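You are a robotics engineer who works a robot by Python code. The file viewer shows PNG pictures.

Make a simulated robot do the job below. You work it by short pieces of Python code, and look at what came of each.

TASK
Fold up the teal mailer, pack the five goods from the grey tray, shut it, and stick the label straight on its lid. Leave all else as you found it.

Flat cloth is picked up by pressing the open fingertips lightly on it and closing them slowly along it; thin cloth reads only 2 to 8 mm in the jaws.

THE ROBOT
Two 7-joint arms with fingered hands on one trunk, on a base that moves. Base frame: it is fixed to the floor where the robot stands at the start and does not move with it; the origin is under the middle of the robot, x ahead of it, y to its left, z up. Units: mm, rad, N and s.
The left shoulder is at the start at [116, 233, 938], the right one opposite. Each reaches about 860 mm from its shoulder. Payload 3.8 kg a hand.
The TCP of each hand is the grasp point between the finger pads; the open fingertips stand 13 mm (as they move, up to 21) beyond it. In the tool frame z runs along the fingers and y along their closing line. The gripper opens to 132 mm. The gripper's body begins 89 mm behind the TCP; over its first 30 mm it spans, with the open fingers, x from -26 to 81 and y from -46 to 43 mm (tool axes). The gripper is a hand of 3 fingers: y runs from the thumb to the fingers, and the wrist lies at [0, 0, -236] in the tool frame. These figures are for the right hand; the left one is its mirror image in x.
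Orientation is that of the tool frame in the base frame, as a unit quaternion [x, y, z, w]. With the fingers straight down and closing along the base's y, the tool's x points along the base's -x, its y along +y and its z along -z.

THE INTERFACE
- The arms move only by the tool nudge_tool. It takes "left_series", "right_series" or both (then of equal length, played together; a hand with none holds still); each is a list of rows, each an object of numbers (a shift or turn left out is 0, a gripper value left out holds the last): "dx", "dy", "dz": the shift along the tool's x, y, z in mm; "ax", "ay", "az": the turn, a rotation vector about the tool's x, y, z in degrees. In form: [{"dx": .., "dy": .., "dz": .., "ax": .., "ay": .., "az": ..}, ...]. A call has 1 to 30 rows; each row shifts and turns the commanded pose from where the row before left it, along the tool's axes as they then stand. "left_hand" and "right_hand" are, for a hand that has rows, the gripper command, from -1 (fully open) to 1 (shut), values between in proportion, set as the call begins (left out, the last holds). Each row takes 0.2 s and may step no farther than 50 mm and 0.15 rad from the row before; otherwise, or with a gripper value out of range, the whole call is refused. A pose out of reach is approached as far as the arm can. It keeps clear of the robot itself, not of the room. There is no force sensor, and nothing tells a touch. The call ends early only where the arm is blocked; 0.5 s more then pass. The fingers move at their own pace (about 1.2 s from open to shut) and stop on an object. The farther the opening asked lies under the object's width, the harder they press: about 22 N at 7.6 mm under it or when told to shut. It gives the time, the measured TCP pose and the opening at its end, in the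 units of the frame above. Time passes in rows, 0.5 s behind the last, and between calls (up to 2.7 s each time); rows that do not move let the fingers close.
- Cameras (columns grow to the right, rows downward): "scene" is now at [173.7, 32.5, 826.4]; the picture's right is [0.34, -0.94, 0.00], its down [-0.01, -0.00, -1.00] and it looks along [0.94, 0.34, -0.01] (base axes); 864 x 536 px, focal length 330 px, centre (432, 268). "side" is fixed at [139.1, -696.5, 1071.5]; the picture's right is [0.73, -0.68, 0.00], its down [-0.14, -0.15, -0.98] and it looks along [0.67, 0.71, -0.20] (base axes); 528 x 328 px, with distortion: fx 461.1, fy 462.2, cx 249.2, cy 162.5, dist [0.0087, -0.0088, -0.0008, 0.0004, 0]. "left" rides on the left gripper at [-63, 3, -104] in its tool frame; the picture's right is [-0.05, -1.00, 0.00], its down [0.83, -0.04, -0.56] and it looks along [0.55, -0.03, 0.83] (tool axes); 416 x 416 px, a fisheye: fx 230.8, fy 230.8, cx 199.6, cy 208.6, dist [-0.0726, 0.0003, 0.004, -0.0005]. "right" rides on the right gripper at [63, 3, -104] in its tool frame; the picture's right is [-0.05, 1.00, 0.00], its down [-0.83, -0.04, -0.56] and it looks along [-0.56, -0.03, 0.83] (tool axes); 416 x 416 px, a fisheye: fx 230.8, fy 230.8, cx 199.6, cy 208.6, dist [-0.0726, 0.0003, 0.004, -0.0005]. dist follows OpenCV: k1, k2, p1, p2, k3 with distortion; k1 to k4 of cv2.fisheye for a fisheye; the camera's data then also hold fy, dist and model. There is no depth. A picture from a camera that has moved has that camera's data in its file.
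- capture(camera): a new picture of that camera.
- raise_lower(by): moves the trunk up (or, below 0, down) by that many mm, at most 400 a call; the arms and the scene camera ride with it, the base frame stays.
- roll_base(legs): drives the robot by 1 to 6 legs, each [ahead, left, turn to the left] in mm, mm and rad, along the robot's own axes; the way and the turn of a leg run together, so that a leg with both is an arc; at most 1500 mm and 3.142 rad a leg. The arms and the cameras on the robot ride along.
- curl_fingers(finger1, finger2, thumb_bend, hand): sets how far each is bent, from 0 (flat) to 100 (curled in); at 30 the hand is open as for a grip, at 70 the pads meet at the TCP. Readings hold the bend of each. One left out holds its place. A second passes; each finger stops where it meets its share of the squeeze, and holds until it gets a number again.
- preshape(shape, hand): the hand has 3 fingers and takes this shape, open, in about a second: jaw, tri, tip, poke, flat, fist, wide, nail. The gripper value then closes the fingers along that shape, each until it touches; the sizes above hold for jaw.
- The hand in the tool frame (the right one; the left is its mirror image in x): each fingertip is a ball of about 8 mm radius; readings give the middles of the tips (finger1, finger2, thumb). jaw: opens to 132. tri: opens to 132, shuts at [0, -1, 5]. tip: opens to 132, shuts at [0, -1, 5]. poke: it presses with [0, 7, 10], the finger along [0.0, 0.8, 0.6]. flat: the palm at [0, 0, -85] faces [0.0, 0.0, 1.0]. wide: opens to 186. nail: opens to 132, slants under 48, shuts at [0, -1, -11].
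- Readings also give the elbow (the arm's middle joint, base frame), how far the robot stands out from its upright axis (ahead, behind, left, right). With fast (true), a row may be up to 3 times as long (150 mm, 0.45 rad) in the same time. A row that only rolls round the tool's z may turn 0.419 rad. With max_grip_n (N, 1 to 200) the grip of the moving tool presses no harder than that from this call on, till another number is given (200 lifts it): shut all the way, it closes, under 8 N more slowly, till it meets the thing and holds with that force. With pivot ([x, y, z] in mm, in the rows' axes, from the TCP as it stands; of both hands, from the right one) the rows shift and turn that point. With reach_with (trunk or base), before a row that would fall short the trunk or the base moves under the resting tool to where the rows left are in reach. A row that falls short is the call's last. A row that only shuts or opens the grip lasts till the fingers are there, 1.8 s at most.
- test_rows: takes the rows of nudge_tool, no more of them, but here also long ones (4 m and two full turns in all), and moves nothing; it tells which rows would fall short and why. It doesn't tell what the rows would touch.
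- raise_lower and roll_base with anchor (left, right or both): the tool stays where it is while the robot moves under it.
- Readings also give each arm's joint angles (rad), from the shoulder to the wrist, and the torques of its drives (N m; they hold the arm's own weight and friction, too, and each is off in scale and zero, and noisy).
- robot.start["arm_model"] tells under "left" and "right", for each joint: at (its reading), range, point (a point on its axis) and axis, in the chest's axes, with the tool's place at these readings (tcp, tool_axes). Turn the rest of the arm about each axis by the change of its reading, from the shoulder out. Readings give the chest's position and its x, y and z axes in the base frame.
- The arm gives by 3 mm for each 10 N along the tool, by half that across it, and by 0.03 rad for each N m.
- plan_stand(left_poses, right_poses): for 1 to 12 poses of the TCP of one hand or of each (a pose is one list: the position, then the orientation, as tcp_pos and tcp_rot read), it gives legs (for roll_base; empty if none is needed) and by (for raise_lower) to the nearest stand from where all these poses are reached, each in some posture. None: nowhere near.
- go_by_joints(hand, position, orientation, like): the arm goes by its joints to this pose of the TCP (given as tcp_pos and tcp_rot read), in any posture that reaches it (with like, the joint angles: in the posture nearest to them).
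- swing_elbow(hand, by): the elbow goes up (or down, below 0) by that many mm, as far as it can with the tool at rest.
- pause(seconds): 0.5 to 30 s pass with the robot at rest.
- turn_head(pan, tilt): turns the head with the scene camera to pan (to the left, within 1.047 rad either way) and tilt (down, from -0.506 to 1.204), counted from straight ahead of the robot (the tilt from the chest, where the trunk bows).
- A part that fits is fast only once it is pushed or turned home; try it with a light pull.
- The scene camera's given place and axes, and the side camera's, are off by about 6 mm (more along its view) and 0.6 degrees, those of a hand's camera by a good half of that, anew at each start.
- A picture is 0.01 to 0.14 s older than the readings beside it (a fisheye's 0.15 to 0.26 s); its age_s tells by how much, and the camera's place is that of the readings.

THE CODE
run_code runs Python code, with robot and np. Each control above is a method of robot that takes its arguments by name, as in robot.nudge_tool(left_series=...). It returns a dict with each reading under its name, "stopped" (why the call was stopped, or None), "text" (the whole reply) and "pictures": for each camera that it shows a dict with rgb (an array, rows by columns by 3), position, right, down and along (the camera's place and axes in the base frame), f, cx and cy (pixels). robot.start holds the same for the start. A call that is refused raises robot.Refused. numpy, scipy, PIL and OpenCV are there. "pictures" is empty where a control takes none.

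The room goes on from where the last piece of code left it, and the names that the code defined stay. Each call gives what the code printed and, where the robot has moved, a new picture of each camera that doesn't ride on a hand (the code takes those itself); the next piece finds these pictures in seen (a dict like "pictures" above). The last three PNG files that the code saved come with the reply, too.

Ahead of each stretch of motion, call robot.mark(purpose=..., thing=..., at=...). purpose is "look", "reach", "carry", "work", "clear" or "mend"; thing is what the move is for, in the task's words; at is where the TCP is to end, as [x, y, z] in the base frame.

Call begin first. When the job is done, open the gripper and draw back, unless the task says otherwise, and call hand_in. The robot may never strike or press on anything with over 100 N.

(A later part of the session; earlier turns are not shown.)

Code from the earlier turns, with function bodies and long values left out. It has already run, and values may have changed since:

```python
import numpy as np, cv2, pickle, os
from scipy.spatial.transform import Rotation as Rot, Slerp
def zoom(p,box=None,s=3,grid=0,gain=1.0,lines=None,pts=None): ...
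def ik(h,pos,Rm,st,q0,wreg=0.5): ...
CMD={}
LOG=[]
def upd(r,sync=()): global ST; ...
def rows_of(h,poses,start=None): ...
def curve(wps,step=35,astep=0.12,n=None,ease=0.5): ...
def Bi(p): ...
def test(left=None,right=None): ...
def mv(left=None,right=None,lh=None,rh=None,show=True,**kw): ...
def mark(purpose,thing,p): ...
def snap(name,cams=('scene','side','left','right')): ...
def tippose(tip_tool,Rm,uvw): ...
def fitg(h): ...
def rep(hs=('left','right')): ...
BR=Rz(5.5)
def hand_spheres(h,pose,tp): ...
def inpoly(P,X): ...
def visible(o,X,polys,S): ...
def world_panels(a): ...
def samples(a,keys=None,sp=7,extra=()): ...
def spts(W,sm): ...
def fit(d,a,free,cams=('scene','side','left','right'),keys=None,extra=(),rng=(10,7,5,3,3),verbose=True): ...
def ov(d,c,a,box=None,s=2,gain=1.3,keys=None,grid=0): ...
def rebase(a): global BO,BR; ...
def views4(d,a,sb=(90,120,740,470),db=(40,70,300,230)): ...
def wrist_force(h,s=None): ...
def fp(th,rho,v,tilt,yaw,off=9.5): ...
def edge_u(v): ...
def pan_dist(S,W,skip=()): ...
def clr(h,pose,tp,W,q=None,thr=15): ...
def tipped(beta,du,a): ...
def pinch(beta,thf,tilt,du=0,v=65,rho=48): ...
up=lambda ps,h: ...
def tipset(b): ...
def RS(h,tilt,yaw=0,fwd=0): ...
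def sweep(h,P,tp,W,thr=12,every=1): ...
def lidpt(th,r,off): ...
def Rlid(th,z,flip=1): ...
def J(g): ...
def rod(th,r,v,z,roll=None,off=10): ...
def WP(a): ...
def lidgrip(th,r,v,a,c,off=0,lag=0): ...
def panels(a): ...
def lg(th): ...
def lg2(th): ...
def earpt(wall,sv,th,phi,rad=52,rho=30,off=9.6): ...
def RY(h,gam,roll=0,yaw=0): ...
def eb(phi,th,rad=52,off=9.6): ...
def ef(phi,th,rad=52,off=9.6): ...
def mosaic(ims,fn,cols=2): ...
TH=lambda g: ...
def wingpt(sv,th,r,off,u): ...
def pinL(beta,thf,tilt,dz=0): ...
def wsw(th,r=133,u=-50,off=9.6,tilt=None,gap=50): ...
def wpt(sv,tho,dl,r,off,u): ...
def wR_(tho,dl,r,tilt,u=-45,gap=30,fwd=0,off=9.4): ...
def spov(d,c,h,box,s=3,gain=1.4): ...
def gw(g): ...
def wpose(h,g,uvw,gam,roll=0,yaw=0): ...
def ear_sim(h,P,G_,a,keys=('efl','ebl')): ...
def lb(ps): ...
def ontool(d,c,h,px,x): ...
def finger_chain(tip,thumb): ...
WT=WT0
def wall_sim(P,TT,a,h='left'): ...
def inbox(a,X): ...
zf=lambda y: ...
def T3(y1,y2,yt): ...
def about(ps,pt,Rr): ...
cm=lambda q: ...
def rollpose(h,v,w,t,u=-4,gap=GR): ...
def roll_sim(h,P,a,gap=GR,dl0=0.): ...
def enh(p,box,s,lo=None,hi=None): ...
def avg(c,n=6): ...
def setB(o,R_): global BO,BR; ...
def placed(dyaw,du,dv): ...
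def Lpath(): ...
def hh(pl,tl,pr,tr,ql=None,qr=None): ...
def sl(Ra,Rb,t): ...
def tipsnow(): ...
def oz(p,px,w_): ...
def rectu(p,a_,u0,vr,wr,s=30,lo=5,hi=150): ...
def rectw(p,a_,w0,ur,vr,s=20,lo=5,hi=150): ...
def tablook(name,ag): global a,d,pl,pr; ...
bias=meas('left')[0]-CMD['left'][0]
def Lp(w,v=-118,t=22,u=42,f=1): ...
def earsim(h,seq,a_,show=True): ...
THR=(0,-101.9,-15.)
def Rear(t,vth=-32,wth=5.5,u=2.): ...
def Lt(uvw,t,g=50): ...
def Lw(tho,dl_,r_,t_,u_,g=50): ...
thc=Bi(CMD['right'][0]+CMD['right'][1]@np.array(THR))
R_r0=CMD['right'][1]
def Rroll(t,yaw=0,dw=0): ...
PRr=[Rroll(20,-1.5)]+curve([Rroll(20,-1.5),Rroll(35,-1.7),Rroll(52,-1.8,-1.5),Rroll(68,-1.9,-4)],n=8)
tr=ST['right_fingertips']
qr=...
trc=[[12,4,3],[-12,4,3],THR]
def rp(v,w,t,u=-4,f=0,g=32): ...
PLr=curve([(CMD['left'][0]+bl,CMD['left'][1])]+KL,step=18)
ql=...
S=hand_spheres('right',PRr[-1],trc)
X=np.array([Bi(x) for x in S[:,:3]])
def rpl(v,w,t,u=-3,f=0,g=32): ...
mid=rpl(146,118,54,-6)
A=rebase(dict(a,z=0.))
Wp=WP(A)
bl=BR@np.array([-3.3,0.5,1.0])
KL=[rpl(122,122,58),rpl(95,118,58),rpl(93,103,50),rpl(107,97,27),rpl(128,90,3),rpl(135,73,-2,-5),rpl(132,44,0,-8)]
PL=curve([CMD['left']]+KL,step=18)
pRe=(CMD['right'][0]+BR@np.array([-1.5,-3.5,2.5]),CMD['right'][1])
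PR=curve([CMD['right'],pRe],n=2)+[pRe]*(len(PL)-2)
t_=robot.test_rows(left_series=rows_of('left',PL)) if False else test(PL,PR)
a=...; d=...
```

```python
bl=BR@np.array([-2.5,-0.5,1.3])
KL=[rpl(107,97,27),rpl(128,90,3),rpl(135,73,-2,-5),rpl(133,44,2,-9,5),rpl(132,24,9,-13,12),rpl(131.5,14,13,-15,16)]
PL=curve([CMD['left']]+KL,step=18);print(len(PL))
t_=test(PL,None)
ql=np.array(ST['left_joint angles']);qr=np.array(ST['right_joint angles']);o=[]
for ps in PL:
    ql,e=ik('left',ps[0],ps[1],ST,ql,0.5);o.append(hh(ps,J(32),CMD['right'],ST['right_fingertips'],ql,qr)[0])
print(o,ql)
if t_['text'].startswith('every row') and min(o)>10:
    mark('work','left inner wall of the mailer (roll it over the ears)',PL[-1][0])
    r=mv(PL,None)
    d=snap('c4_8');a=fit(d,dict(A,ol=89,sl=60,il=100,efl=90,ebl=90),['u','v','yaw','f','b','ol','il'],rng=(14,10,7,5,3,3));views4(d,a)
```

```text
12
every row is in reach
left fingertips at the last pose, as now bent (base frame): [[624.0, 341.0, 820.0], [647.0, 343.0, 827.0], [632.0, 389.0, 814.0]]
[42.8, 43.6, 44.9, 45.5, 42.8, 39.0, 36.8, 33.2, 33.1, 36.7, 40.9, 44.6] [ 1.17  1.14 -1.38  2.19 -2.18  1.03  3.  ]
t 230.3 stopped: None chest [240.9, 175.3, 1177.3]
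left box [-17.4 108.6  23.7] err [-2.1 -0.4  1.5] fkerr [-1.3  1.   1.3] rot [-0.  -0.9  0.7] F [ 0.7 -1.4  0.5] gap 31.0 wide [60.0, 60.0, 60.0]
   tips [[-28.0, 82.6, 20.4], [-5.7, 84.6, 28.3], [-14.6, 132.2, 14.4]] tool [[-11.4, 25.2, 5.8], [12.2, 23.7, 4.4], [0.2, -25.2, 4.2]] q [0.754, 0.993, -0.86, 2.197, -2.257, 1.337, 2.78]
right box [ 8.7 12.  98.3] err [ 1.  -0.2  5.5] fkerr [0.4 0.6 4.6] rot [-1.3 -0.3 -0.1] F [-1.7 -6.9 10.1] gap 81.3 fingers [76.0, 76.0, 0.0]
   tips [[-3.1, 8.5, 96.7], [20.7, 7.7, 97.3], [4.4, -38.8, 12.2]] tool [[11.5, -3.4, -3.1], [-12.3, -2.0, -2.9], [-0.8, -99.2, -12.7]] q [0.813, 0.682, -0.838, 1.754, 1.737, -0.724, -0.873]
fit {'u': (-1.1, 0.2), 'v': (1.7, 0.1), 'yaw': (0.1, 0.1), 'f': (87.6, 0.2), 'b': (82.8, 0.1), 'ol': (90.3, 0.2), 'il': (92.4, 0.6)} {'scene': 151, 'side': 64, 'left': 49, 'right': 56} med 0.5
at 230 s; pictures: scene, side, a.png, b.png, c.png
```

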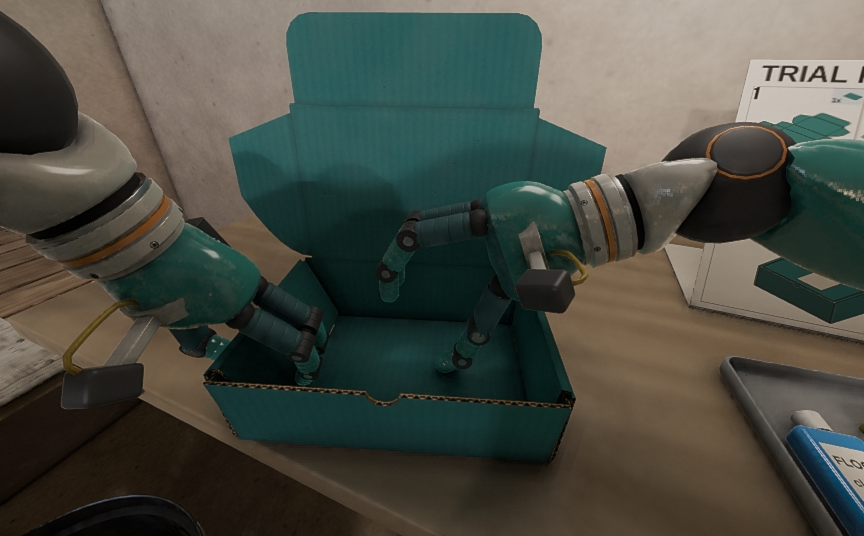

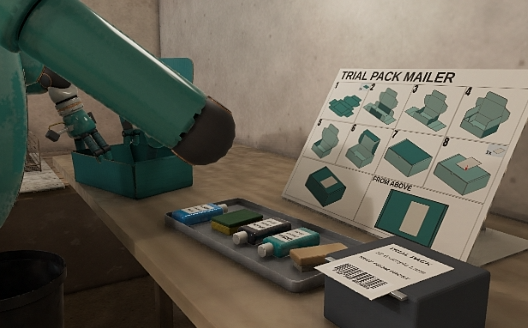

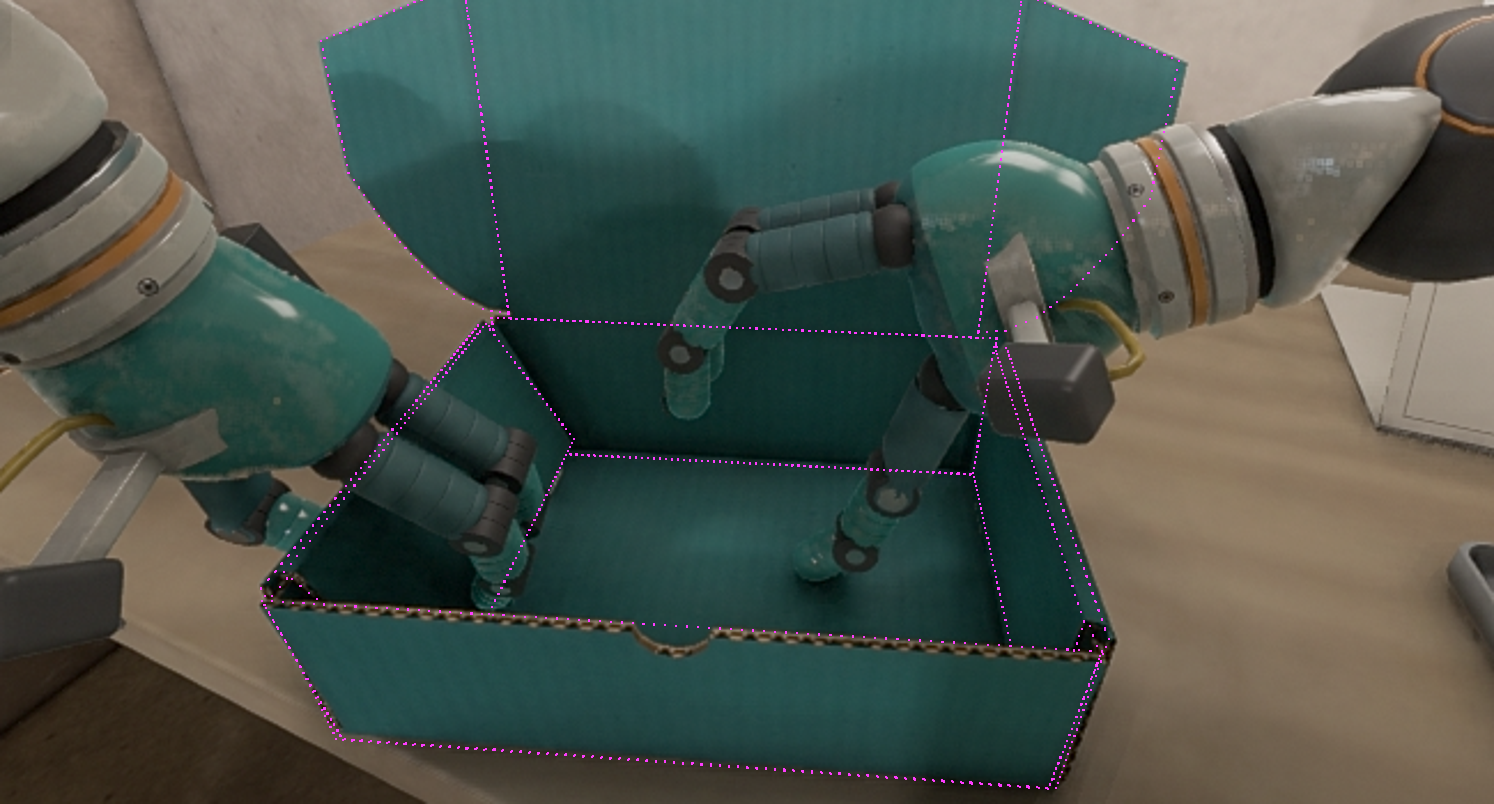

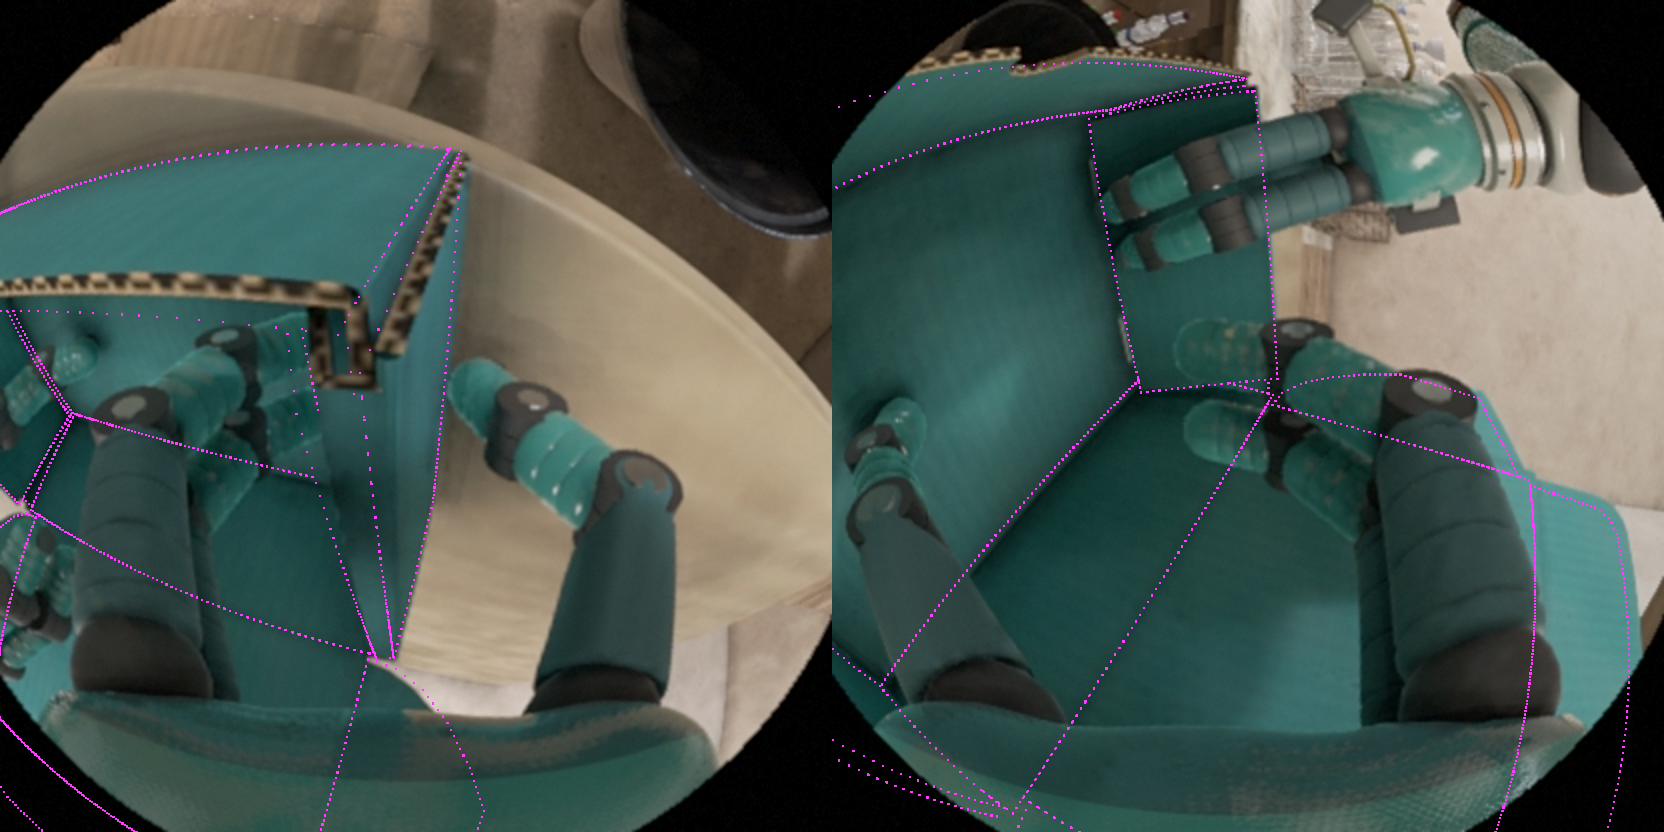

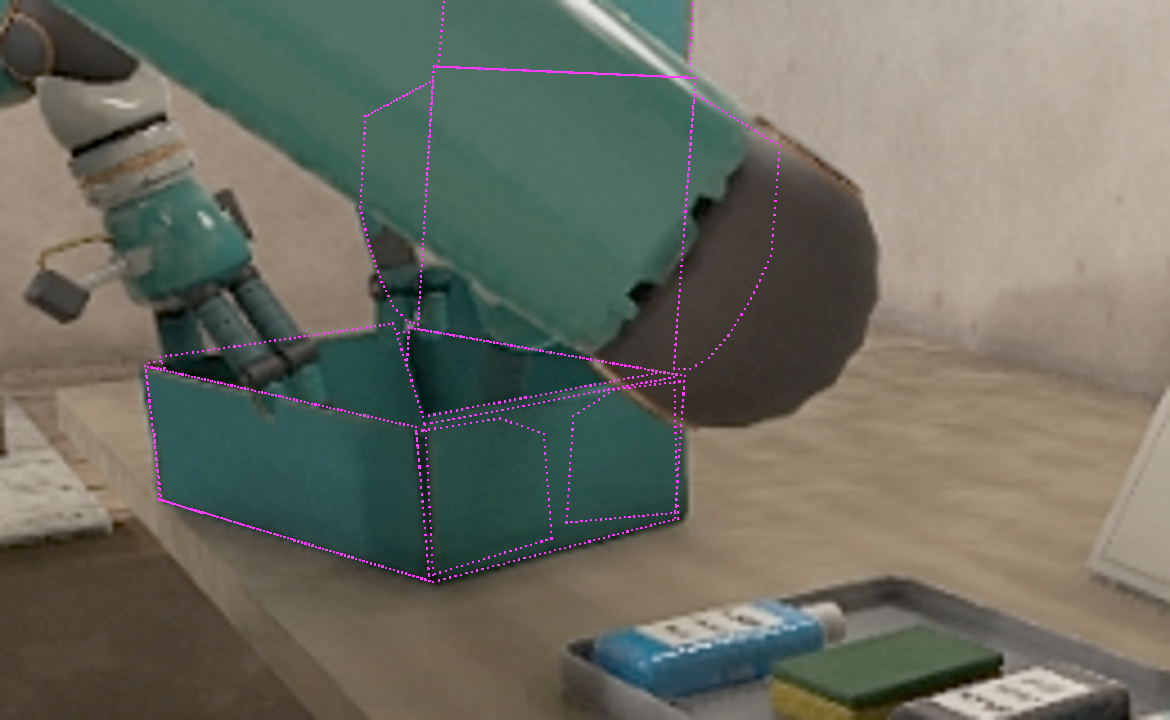

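```python
import inspect
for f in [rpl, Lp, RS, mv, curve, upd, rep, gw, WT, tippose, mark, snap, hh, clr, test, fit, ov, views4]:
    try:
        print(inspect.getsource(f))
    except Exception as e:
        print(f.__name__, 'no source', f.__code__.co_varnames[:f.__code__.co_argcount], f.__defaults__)
d=snap('c0')
from PIL import Image
Image.fromarray(d['scene']['rgb']).save('scene.png')
Image.fromarray(d['side']['rgb']).resize((1056,656),Image.LANCZOS).save('side.png')
Image.fromarray(np.hstack([d['left']['rgb'],d['right']['rgb']])).resize((1664,832),Image.LANCZOS).save('hands.png')
```

```text
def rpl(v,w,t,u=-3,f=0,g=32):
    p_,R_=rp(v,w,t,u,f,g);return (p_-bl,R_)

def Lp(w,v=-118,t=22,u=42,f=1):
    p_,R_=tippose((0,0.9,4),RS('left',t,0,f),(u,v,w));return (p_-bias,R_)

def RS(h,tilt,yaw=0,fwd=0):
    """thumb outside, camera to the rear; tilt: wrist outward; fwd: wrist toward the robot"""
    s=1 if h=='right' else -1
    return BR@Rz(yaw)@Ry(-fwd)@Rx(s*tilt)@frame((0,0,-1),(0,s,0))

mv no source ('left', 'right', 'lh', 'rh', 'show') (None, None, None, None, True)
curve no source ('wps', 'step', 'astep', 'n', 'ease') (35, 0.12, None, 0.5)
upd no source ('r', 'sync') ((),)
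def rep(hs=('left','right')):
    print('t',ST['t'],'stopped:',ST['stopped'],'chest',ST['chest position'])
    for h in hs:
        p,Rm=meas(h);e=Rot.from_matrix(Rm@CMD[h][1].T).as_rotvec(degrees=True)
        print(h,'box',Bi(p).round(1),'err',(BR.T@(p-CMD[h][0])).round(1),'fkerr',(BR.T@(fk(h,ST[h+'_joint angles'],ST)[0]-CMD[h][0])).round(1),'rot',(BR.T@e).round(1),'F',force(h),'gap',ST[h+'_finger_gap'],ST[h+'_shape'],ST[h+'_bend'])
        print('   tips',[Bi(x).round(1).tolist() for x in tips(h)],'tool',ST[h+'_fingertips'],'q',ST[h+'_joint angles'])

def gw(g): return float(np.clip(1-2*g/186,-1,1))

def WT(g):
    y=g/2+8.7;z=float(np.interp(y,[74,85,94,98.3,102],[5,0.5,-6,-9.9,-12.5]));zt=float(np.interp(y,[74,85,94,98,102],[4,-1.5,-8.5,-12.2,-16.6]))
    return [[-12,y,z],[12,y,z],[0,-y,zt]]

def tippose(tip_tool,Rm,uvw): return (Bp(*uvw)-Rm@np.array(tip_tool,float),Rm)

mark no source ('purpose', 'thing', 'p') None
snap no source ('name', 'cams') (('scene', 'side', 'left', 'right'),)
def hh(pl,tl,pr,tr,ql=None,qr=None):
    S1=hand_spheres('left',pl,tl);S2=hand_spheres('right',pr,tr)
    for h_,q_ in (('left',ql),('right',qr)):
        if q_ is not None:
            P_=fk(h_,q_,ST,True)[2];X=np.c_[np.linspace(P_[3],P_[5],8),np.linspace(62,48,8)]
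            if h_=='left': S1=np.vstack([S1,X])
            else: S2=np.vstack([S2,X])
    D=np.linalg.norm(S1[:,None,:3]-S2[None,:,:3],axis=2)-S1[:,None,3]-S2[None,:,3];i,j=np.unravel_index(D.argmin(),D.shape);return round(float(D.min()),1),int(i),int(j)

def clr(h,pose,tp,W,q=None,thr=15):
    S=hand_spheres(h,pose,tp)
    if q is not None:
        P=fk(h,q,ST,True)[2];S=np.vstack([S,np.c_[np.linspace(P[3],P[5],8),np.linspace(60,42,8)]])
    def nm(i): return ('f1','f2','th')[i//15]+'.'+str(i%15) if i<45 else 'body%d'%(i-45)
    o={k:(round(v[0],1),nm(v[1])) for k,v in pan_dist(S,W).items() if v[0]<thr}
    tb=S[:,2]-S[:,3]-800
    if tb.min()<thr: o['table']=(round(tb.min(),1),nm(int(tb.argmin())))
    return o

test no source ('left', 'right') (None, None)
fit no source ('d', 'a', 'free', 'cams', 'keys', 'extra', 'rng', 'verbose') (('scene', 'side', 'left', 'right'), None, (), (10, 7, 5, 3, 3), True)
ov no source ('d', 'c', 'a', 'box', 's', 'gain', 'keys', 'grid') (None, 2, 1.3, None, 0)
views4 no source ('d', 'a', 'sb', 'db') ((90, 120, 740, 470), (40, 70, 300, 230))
at 230 s; pictures: scene.png, side.png, hands.png
```

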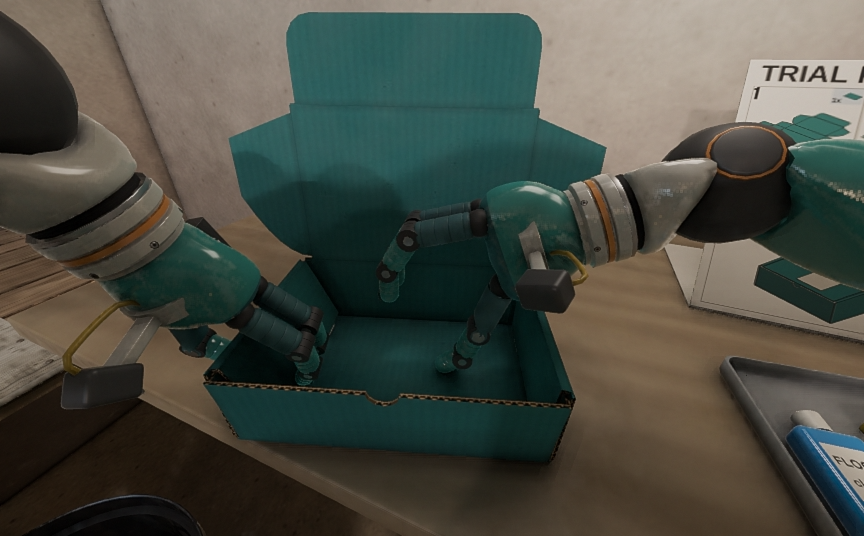

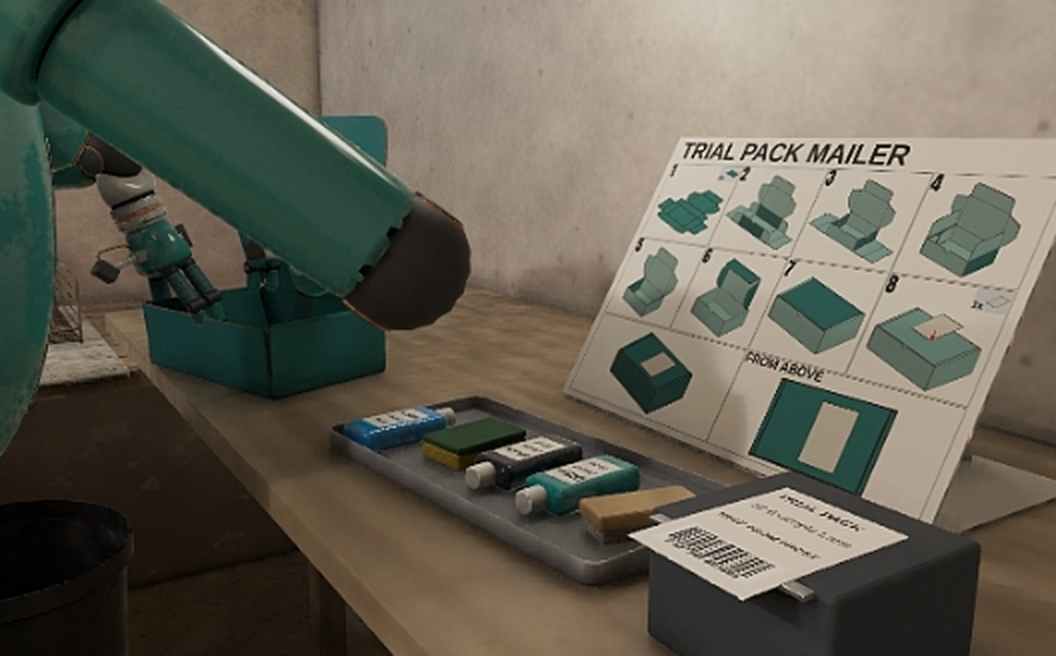

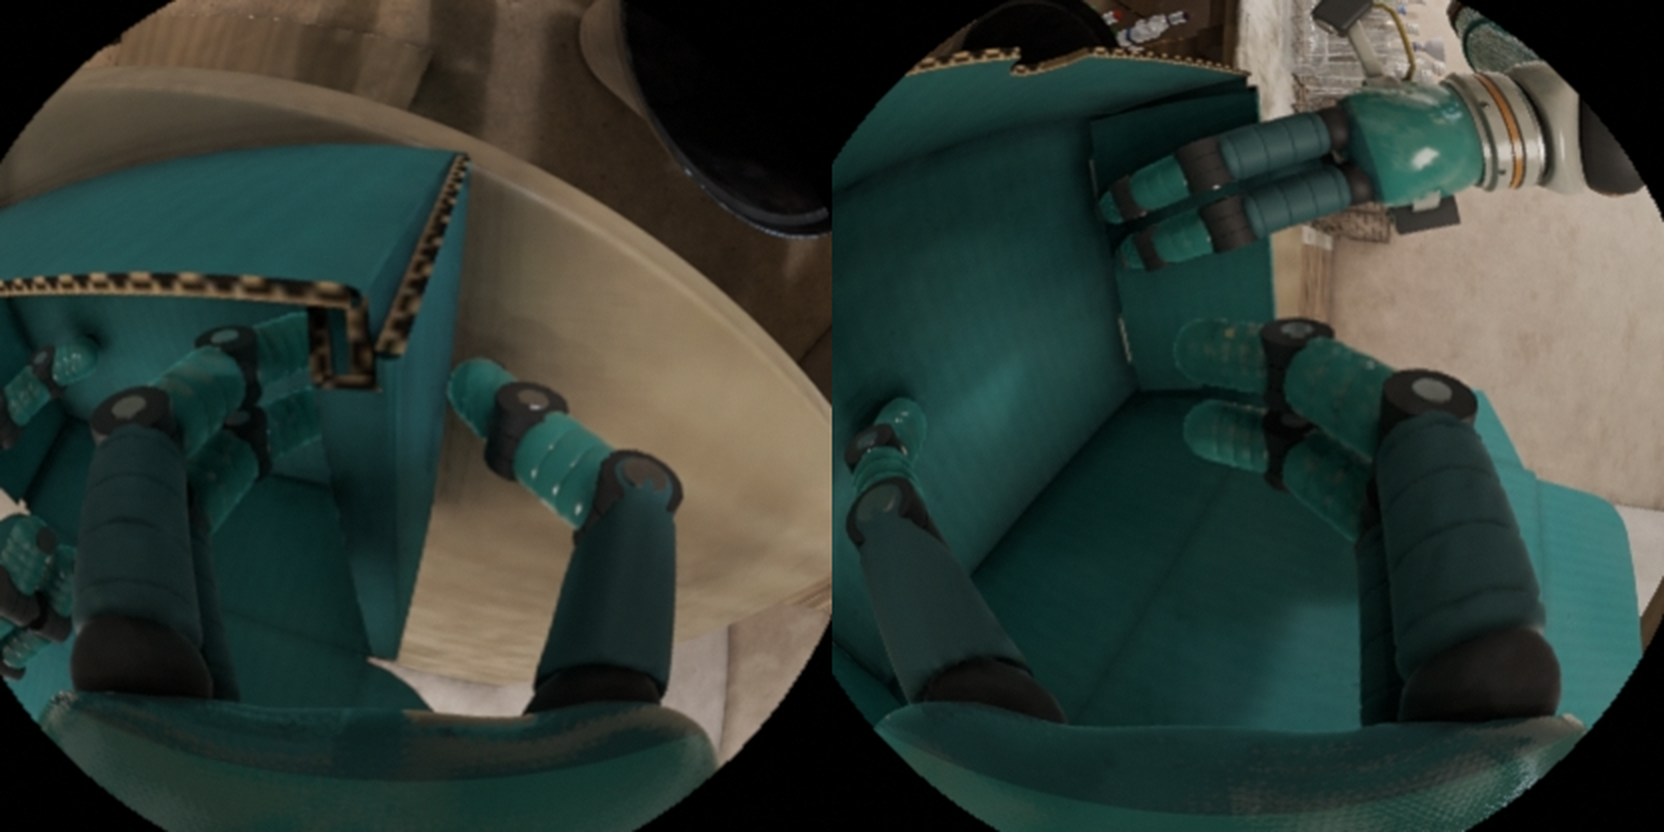

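```python
rep()
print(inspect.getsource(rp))
print(bl,bias)
for h in ('left','right'): print(h,'CMD',Bi(CMD[h][0]).round(1),(BR.T@CMD[h][1]).round(2))
for g in (32,22,14): 
    p_,R_=rpl(131.5,14.4,13,-14.6,16,g);print(g,Bi(p_).round(1))
print(a)
print([k for k in ST.keys()])
import dis
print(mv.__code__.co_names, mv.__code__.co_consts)
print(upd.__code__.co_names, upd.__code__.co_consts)
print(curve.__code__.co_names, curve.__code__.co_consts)
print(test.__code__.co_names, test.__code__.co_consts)
for v in (120,0,-120,-200,-300): print(v,edge_u(v))
```

```text
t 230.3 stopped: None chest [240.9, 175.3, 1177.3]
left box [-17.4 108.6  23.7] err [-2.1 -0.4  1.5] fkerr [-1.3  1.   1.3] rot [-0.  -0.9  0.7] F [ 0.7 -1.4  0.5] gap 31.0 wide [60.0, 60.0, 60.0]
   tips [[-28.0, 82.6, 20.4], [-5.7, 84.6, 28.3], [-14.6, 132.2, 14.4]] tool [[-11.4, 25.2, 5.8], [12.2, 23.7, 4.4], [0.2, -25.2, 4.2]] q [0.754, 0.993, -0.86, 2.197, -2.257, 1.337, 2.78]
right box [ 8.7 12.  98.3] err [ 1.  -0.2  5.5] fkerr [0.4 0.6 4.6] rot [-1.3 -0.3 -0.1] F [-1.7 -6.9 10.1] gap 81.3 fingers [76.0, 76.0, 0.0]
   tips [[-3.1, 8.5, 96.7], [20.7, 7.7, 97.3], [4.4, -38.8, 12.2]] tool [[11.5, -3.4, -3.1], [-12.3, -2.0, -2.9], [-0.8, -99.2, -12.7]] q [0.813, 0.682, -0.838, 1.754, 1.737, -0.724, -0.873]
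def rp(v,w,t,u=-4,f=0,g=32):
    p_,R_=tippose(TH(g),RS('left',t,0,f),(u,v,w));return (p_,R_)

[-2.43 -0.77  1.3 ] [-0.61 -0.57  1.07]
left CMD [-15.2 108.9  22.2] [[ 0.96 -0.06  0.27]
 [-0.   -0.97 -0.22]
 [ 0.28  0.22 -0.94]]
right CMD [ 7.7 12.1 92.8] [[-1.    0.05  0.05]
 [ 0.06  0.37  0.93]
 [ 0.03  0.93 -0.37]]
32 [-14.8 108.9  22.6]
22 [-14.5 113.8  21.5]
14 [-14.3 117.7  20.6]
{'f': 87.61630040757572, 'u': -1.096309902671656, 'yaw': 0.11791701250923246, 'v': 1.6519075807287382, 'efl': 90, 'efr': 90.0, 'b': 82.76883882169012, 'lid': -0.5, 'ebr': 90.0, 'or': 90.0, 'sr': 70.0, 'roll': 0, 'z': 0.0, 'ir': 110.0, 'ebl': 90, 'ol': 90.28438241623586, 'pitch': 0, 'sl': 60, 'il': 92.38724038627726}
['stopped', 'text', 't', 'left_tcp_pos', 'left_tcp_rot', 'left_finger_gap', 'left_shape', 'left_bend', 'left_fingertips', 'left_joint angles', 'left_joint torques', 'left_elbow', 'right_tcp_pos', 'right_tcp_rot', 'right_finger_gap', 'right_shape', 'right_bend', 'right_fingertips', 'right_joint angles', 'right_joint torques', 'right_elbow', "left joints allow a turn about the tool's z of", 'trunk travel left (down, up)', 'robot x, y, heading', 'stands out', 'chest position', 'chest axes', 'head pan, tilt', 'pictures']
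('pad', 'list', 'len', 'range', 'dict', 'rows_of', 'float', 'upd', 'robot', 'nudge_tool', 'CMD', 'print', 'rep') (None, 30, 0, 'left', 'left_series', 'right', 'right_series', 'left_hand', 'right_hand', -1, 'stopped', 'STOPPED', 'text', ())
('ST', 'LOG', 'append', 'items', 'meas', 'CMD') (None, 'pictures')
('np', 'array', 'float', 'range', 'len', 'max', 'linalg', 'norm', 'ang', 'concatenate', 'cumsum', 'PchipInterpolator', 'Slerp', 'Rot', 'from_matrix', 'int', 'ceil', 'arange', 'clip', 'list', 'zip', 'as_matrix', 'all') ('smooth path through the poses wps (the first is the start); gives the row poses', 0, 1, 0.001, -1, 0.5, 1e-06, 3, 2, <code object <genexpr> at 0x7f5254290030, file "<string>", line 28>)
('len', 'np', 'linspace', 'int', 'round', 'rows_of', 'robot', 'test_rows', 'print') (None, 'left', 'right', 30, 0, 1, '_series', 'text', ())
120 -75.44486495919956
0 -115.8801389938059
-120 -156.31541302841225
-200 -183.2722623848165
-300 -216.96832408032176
at 230 s; pictures: none, as the robot has not moved
```

```python
def Rp(w,v=119.5,t=22,u=41,f=1,br=np.zeros(3)):
    p_,R_=tippose((0,0.9,4),RS('right',t,0,f),(u,v,w));return (p_-br,R_)
Lend=rpl(131.6,14.0,14.5,-15,17.5,14)
print(Bi(Lend[0]).round(1))
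ql=ik('left',*Lend,ST,ST['left_joint angles'],0.5);print(ql)
for w in (100,90,78,66):
    P=Rp(w);qr=ik('right',*P,ST,ST['right_joint angles'],0.5)
    print(w,qr, hh(Lend,J(14),P,J(0)))
```

```text
[-15.  118.   20.5]
(array([ 0.72,  1.03, -0.84,  2.19, -2.24,  1.27,  2.73]), np.float64(0.0002562695522434161))
100 (array([ 1.5 ,  0.27, -1.16,  1.31,  1.41, -1.24, -0.31]), np.float64(0.0021550285512507315)) (24.4, 57, 6)
90 (array([ 1.48,  0.26, -1.17,  1.3 ,  1.4 , -1.23, -0.32]), np.float64(0.0021521879267803845)) (22.2, 57, 4)
78 (array([ 1.46,  0.25, -1.17,  1.29,  1.38, -1.22, -0.32]), np.float64(0.002150675367971117)) (22.0, 57, 4)
66 (array([ 1.44,  0.24, -1.18,  1.27,  1.37, -1.21, -0.34]), np.float64(0.002151288739326276)) (18.9, 50, 55)
at 230 s; pictures: none, as the robot has not moved
```

```python
mark('work','left inner wall of the mailer',Lend[0])
L=curve([CMD['left'],Lend],n=4,ease=0)
r=mv(left=L,lh=gw(14))
d=snap('c1')
def hands(d,fn='hands.png',s=2,g=1.5):
    im=np.hstack([d['left']['rgb'],d['right']['rgb']]).astype(float)
    im=(255*(im/255)**(1/g)).astype(np.uint8)
    Image.fromarray(im).resize((832*s,416*s),Image.LANCZOS).save(fn)
hands(d)
```

```text
t 231.6 stopped: None chest [241.3, 175.7, 1177.3]
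left box [-17.9 117.6  18.9] err [-2.9 -0.4 -1.6] fkerr [-1.8  2.  -0.4] rot [ 0.1 -0.8  0.7] F [ 1.8  2.1 -6.4] gap 17.4 wide [69.0, 69.0, 66.0]
   tips [[-29.6, 105.5, 16.3], [-6.4, 106.4, 22.2], [-17.3, 127.0, 15.5]] tool [[-12.1, 11.9, 1.8], [11.8, 10.8, 3.2], [-0.4, -10.0, 1.0]] q [0.709, 1.033, -0.843, 2.21, -2.271, 1.274, 2.752]
right box [ 9.6 12.2 97.6] err [1.9 0.  4.8] fkerr [0.2 1.3 4.6] rot [-1.5 -0.1 -0.2] F [-2.3 -7.  10.1] gap 81.2 fingers [76.0, 76.0, 0.0]
   tips [[-2.2, 8.7, 96.0], [21.6, 7.9, 96.6], [4.0, -37.0, 13.2]] tool [[11.5, -3.4, -3.1], [-12.3, -2.0, -2.9], [0.4, -97.1, -11.7]] q [0.813, 0.682, -0.838, 1.756, 1.735, -0.724, -0.867]
at 232 s; pictures: scene, side, hands.png
```

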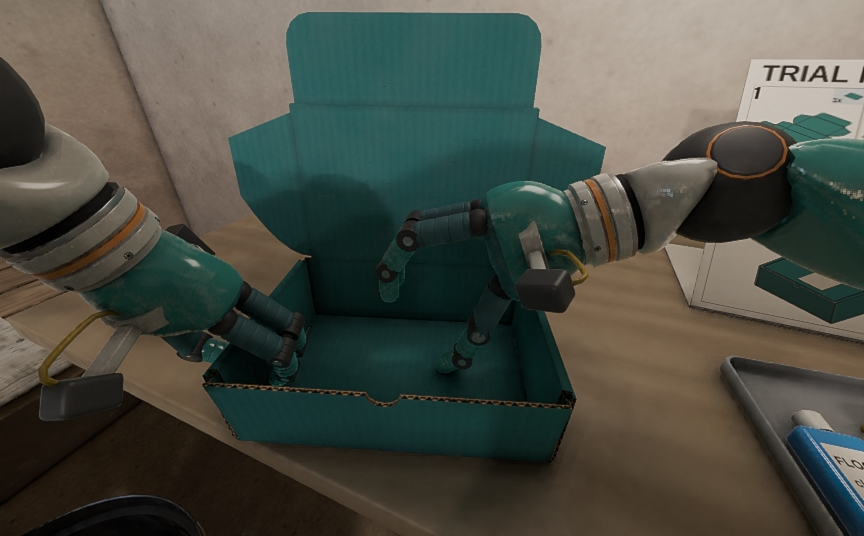

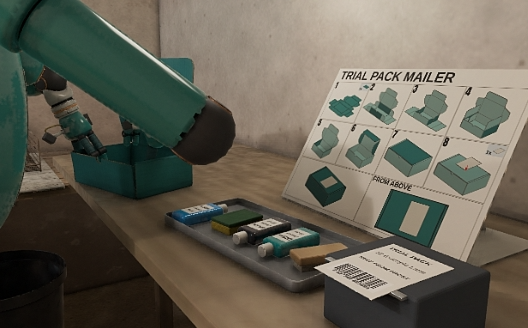

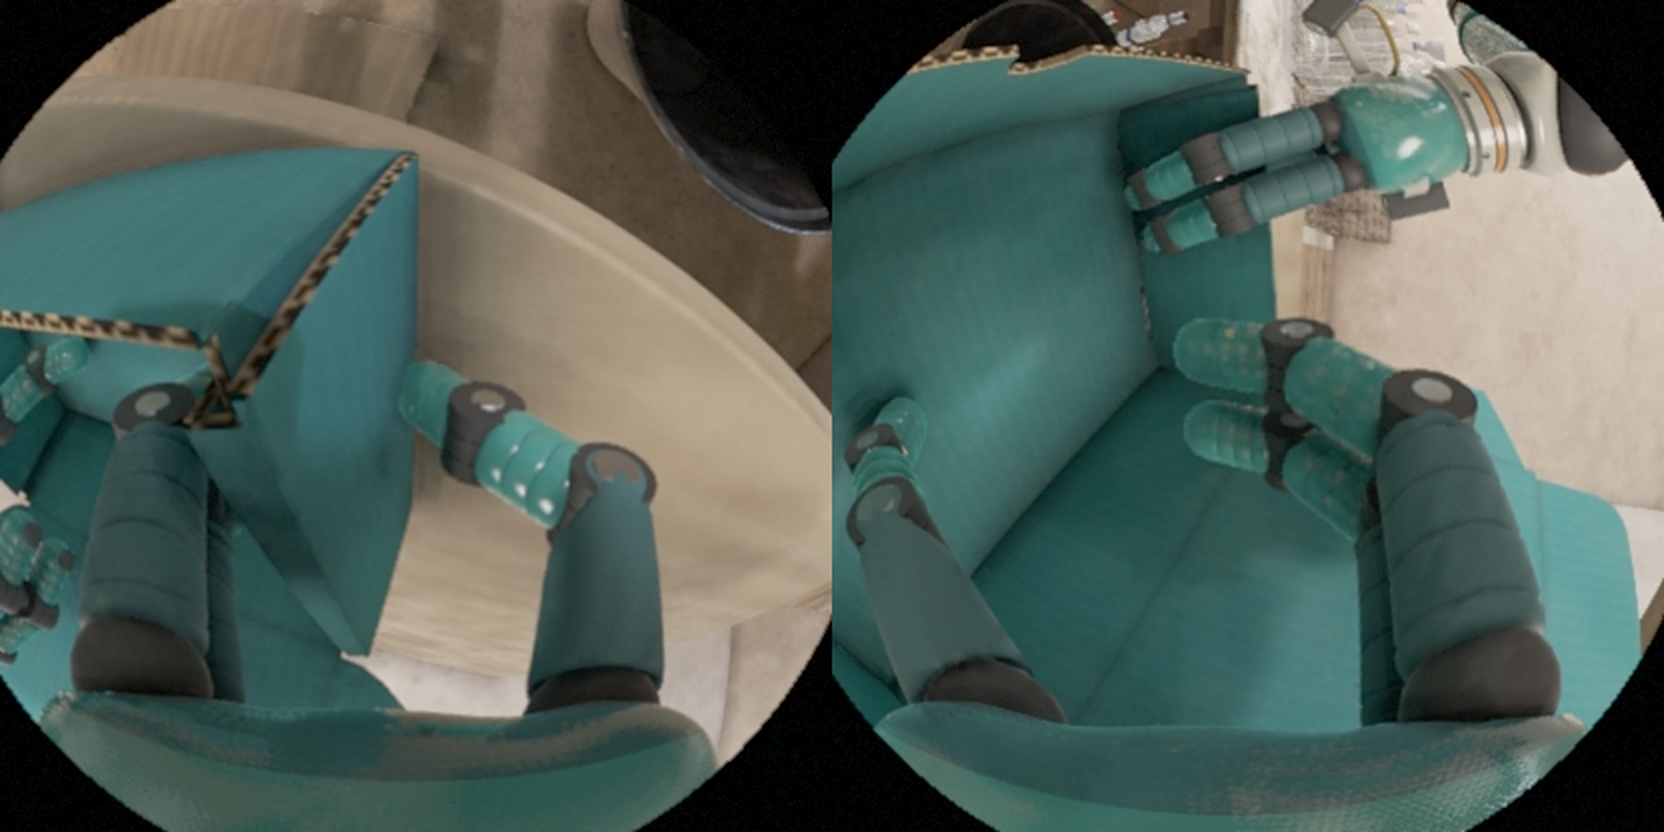

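```python
pr=avg('right',6);pl=avg('left',6);ps=avg('scene',6)
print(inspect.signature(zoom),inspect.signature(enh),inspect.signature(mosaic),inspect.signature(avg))
ims=[enh(pr,(120,20,240,200),6,0,110),enh(pl,(60,120,220,260),5,0,170),enh(ps,(190,240,350,410),6,0,110)]
for i,im in enumerate(ims):
    (im if isinstance(im,Image.Image) else Image.fromarray(im)).save('z%d.png'%i)
```

```text
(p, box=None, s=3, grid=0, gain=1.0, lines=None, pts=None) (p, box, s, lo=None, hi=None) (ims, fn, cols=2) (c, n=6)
at 232 s; pictures: z0.png, z1.png, z2.png
```

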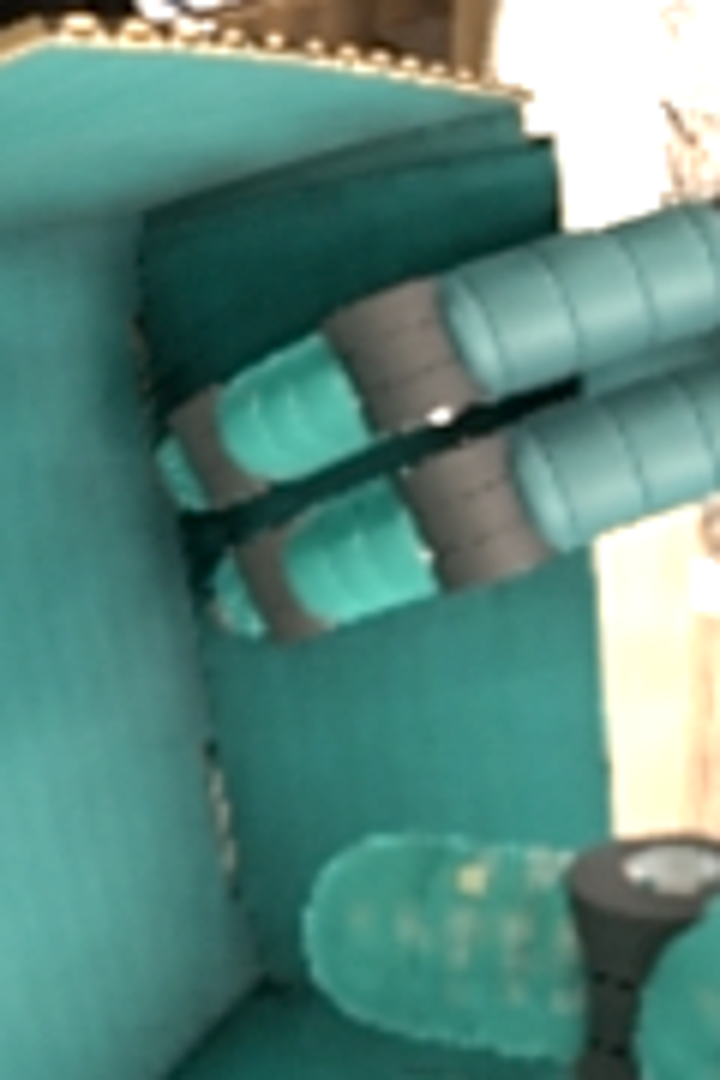

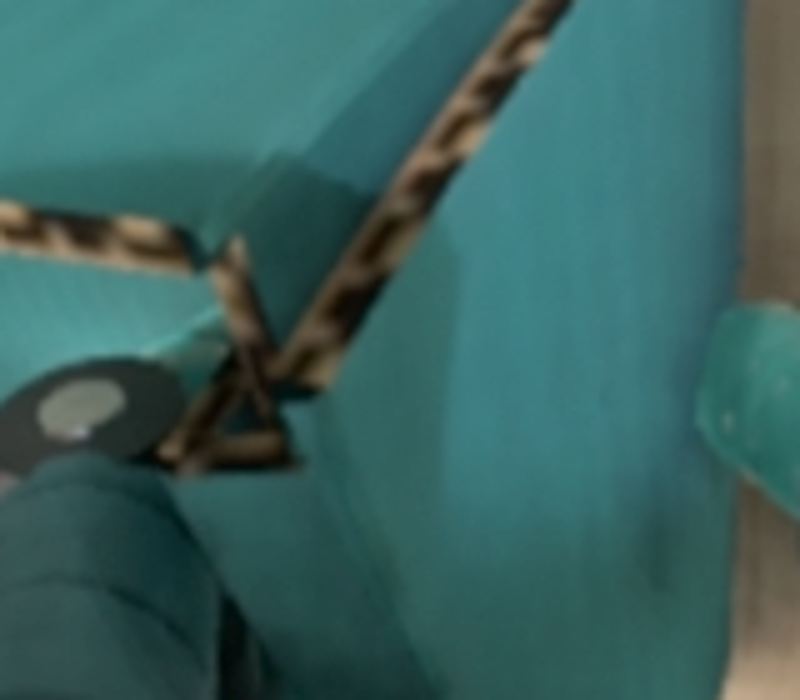

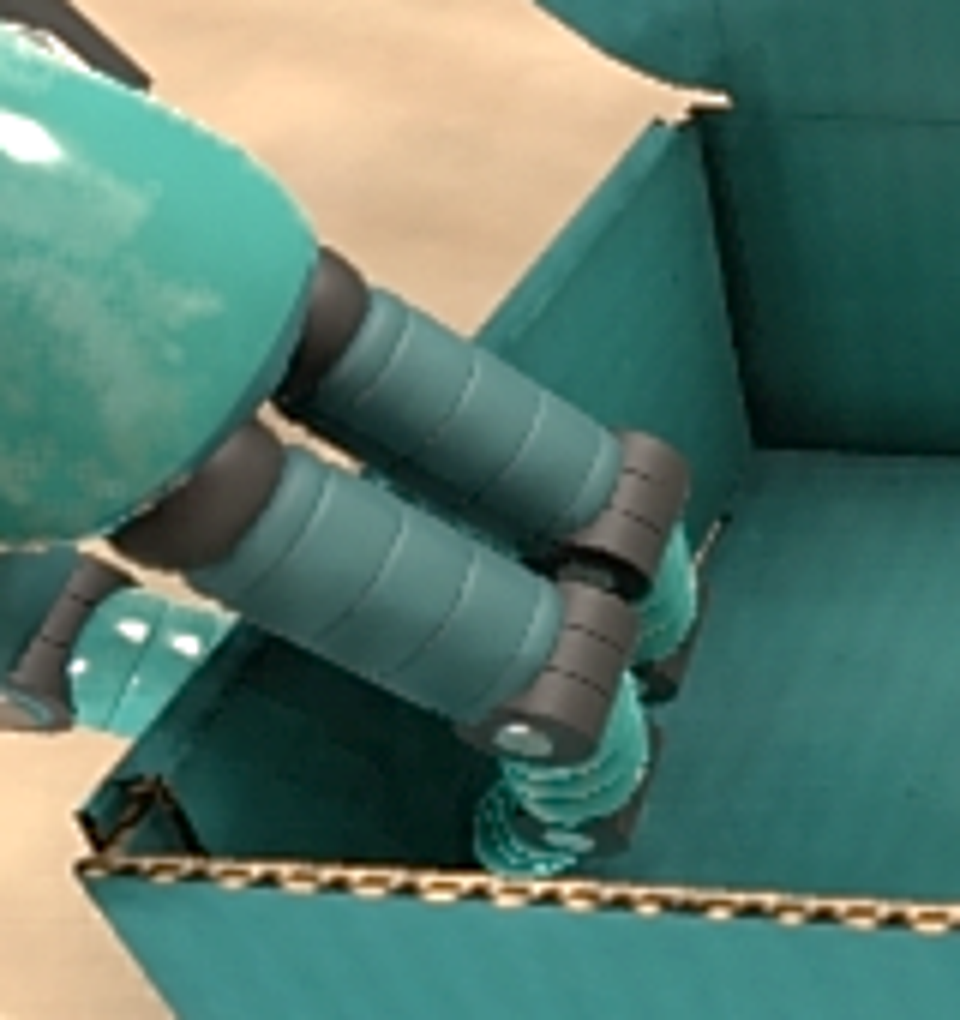

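```python
r=robot.capture(camera='left')
print({k:v for k,v in r.items() if k not in('pictures','text')})
print(r['text'][:1500])
for e in LOG[-14:]:
    print(e.get('t'),e.get('left_finger_gap'),e.get('left_fingertips'),'|',e.get('right_finger_gap'),e.get('right_shape'),e.get('right_fingertips'))
```

```text
{'stopped': None, 'taken': ''}
taken
204.6 0.0 [[-12.2, 2.2, 3.9], [11.5, 2.6, 3.3], [-0.3, -2.3, 0.3]] | 8.3 jaw [[12.6, 10.2, 5.1], [-12.3, 10.9, 5.8], [-1.0, -12.7, 4.1]]
205.7 0.0 [[-12.5, 0.5, 4.0], [12.2, 1.2, 3.9], [-0.4, -1.6, 0.6]] | 23.6 jaw [[12.4, 18.7, 4.8], [-11.5, 18.7, 4.7], [-0.2, -20.3, 2.6]]
210.1 49.7 [[-12.5, 32.5, 5.9], [12.0, 33.8, 6.1], [-0.1, -33.4, 3.9]] | 69.7 jaw [[11.8, 42.8, 5.3], [-12.4, 42.7, 4.9], [0.5, -43.9, 4.5]]
211.4 49.7 [[-12.5, 32.5, 5.9], [12.0, 33.8, 6.1], [-0.1, -33.4, 3.9]] | 147.1 fingers [[11.9, 85.5, -2.8], [-12.0, 84.6, -4.1], [0.3, -76.9, -0.2]]
212.3 49.7 [[-12.5, 32.5, 5.9], [12.0, 33.8, 6.1], [-0.1, -33.4, 3.9]] | 184.3 wide [[11.5, 99.6, -10.5], [-11.7, 100.5, -12.3], [0.0, -101.9, -15.0]]
213.7 50.2 [[-12.5, 32.5, 5.9], [12.0, 33.8, 6.1], [-0.1, -33.4, 3.9]] | 184.5 wide [[11.5, 99.6, -10.5], [-11.7, 100.5, -12.3], [0.5, -101.5, -16.4]]
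214.9 50.2 [[-12.5, 32.5, 5.9], [12.0, 33.8, 6.1], [-0.1, -33.4, 3.9]] | 153.3 fingers [[11.4, 64.6, 7.3], [-12.5, 57.8, 8.3], [-0.2, -103.0, -15.7]]
216.0 50.2 [[-12.5, 32.5, 5.9], [12.0, 33.8, 6.1], [-0.1, -33.4, 3.9]] | 144.2 fingers [[12.0, 53.5, 8.6], [-11.8, 52.8, 7.2], [-0.2, -103.0, -15.7]]
218.3 49.2 [[-12.5, 32.5, 5.9], [12.0, 33.8, 6.1], [-0.1, -33.4, 3.9]] | 140.9 fingers [[11.9, 51.1, 6.6], [-11.8, 53.8, 5.3], [-0.2, -103.0, -15.7]]
221.3 30.8 [[-12.2, 23.2, 4.7], [12.2, 23.7, 4.4], [-0.2, -24.3, 4.3]] | 135.2 fingers [[12.2, 49.9, 7.2], [-12.2, 57.4, 3.1], [0.3, -98.0, -12.6]]
222.6 32.2 [[-12.2, 23.2, 4.7], [12.2, 23.7, 4.4], [-0.2, -24.3, 4.3]] | 88.4 fingers [[11.9, 4.1, -0.7], [-11.9, 16.1, 1.5], [0.3, -98.0, -12.6]]
224.7 30.9 [[-12.2, 23.2, 4.7], [12.2, 23.7, 4.4], [-0.2, -24.5, 4.2]] | 81.2 fingers [[11.5, -3.4, -3.1], [-12.3, -2.0, -2.9], [0.0, -97.7, -12.2]]
230.3 31.0 [[-11.4, 25.2, 5.8], [12.2, 23.7, 4.4], [0.2, -25.2, 4.2]] | 81.3 fingers [[11.5, -3.4, -3.1], [-12.3, -2.0, -2.9], [-0.8, -99.2, -12.7]]
231.6 17.4 [[-12.1, 11.9, 1.8], [11.8, 10.8, 3.2], [-0.4, -10.0, 1.0]] | 81.2 fingers [[11.5, -3.4, -3.1], [-12.3, -2.0, -2.9], [0.4, -97.1, -11.7]]
at 232 s; pictures: none, as the robot has not moved
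```

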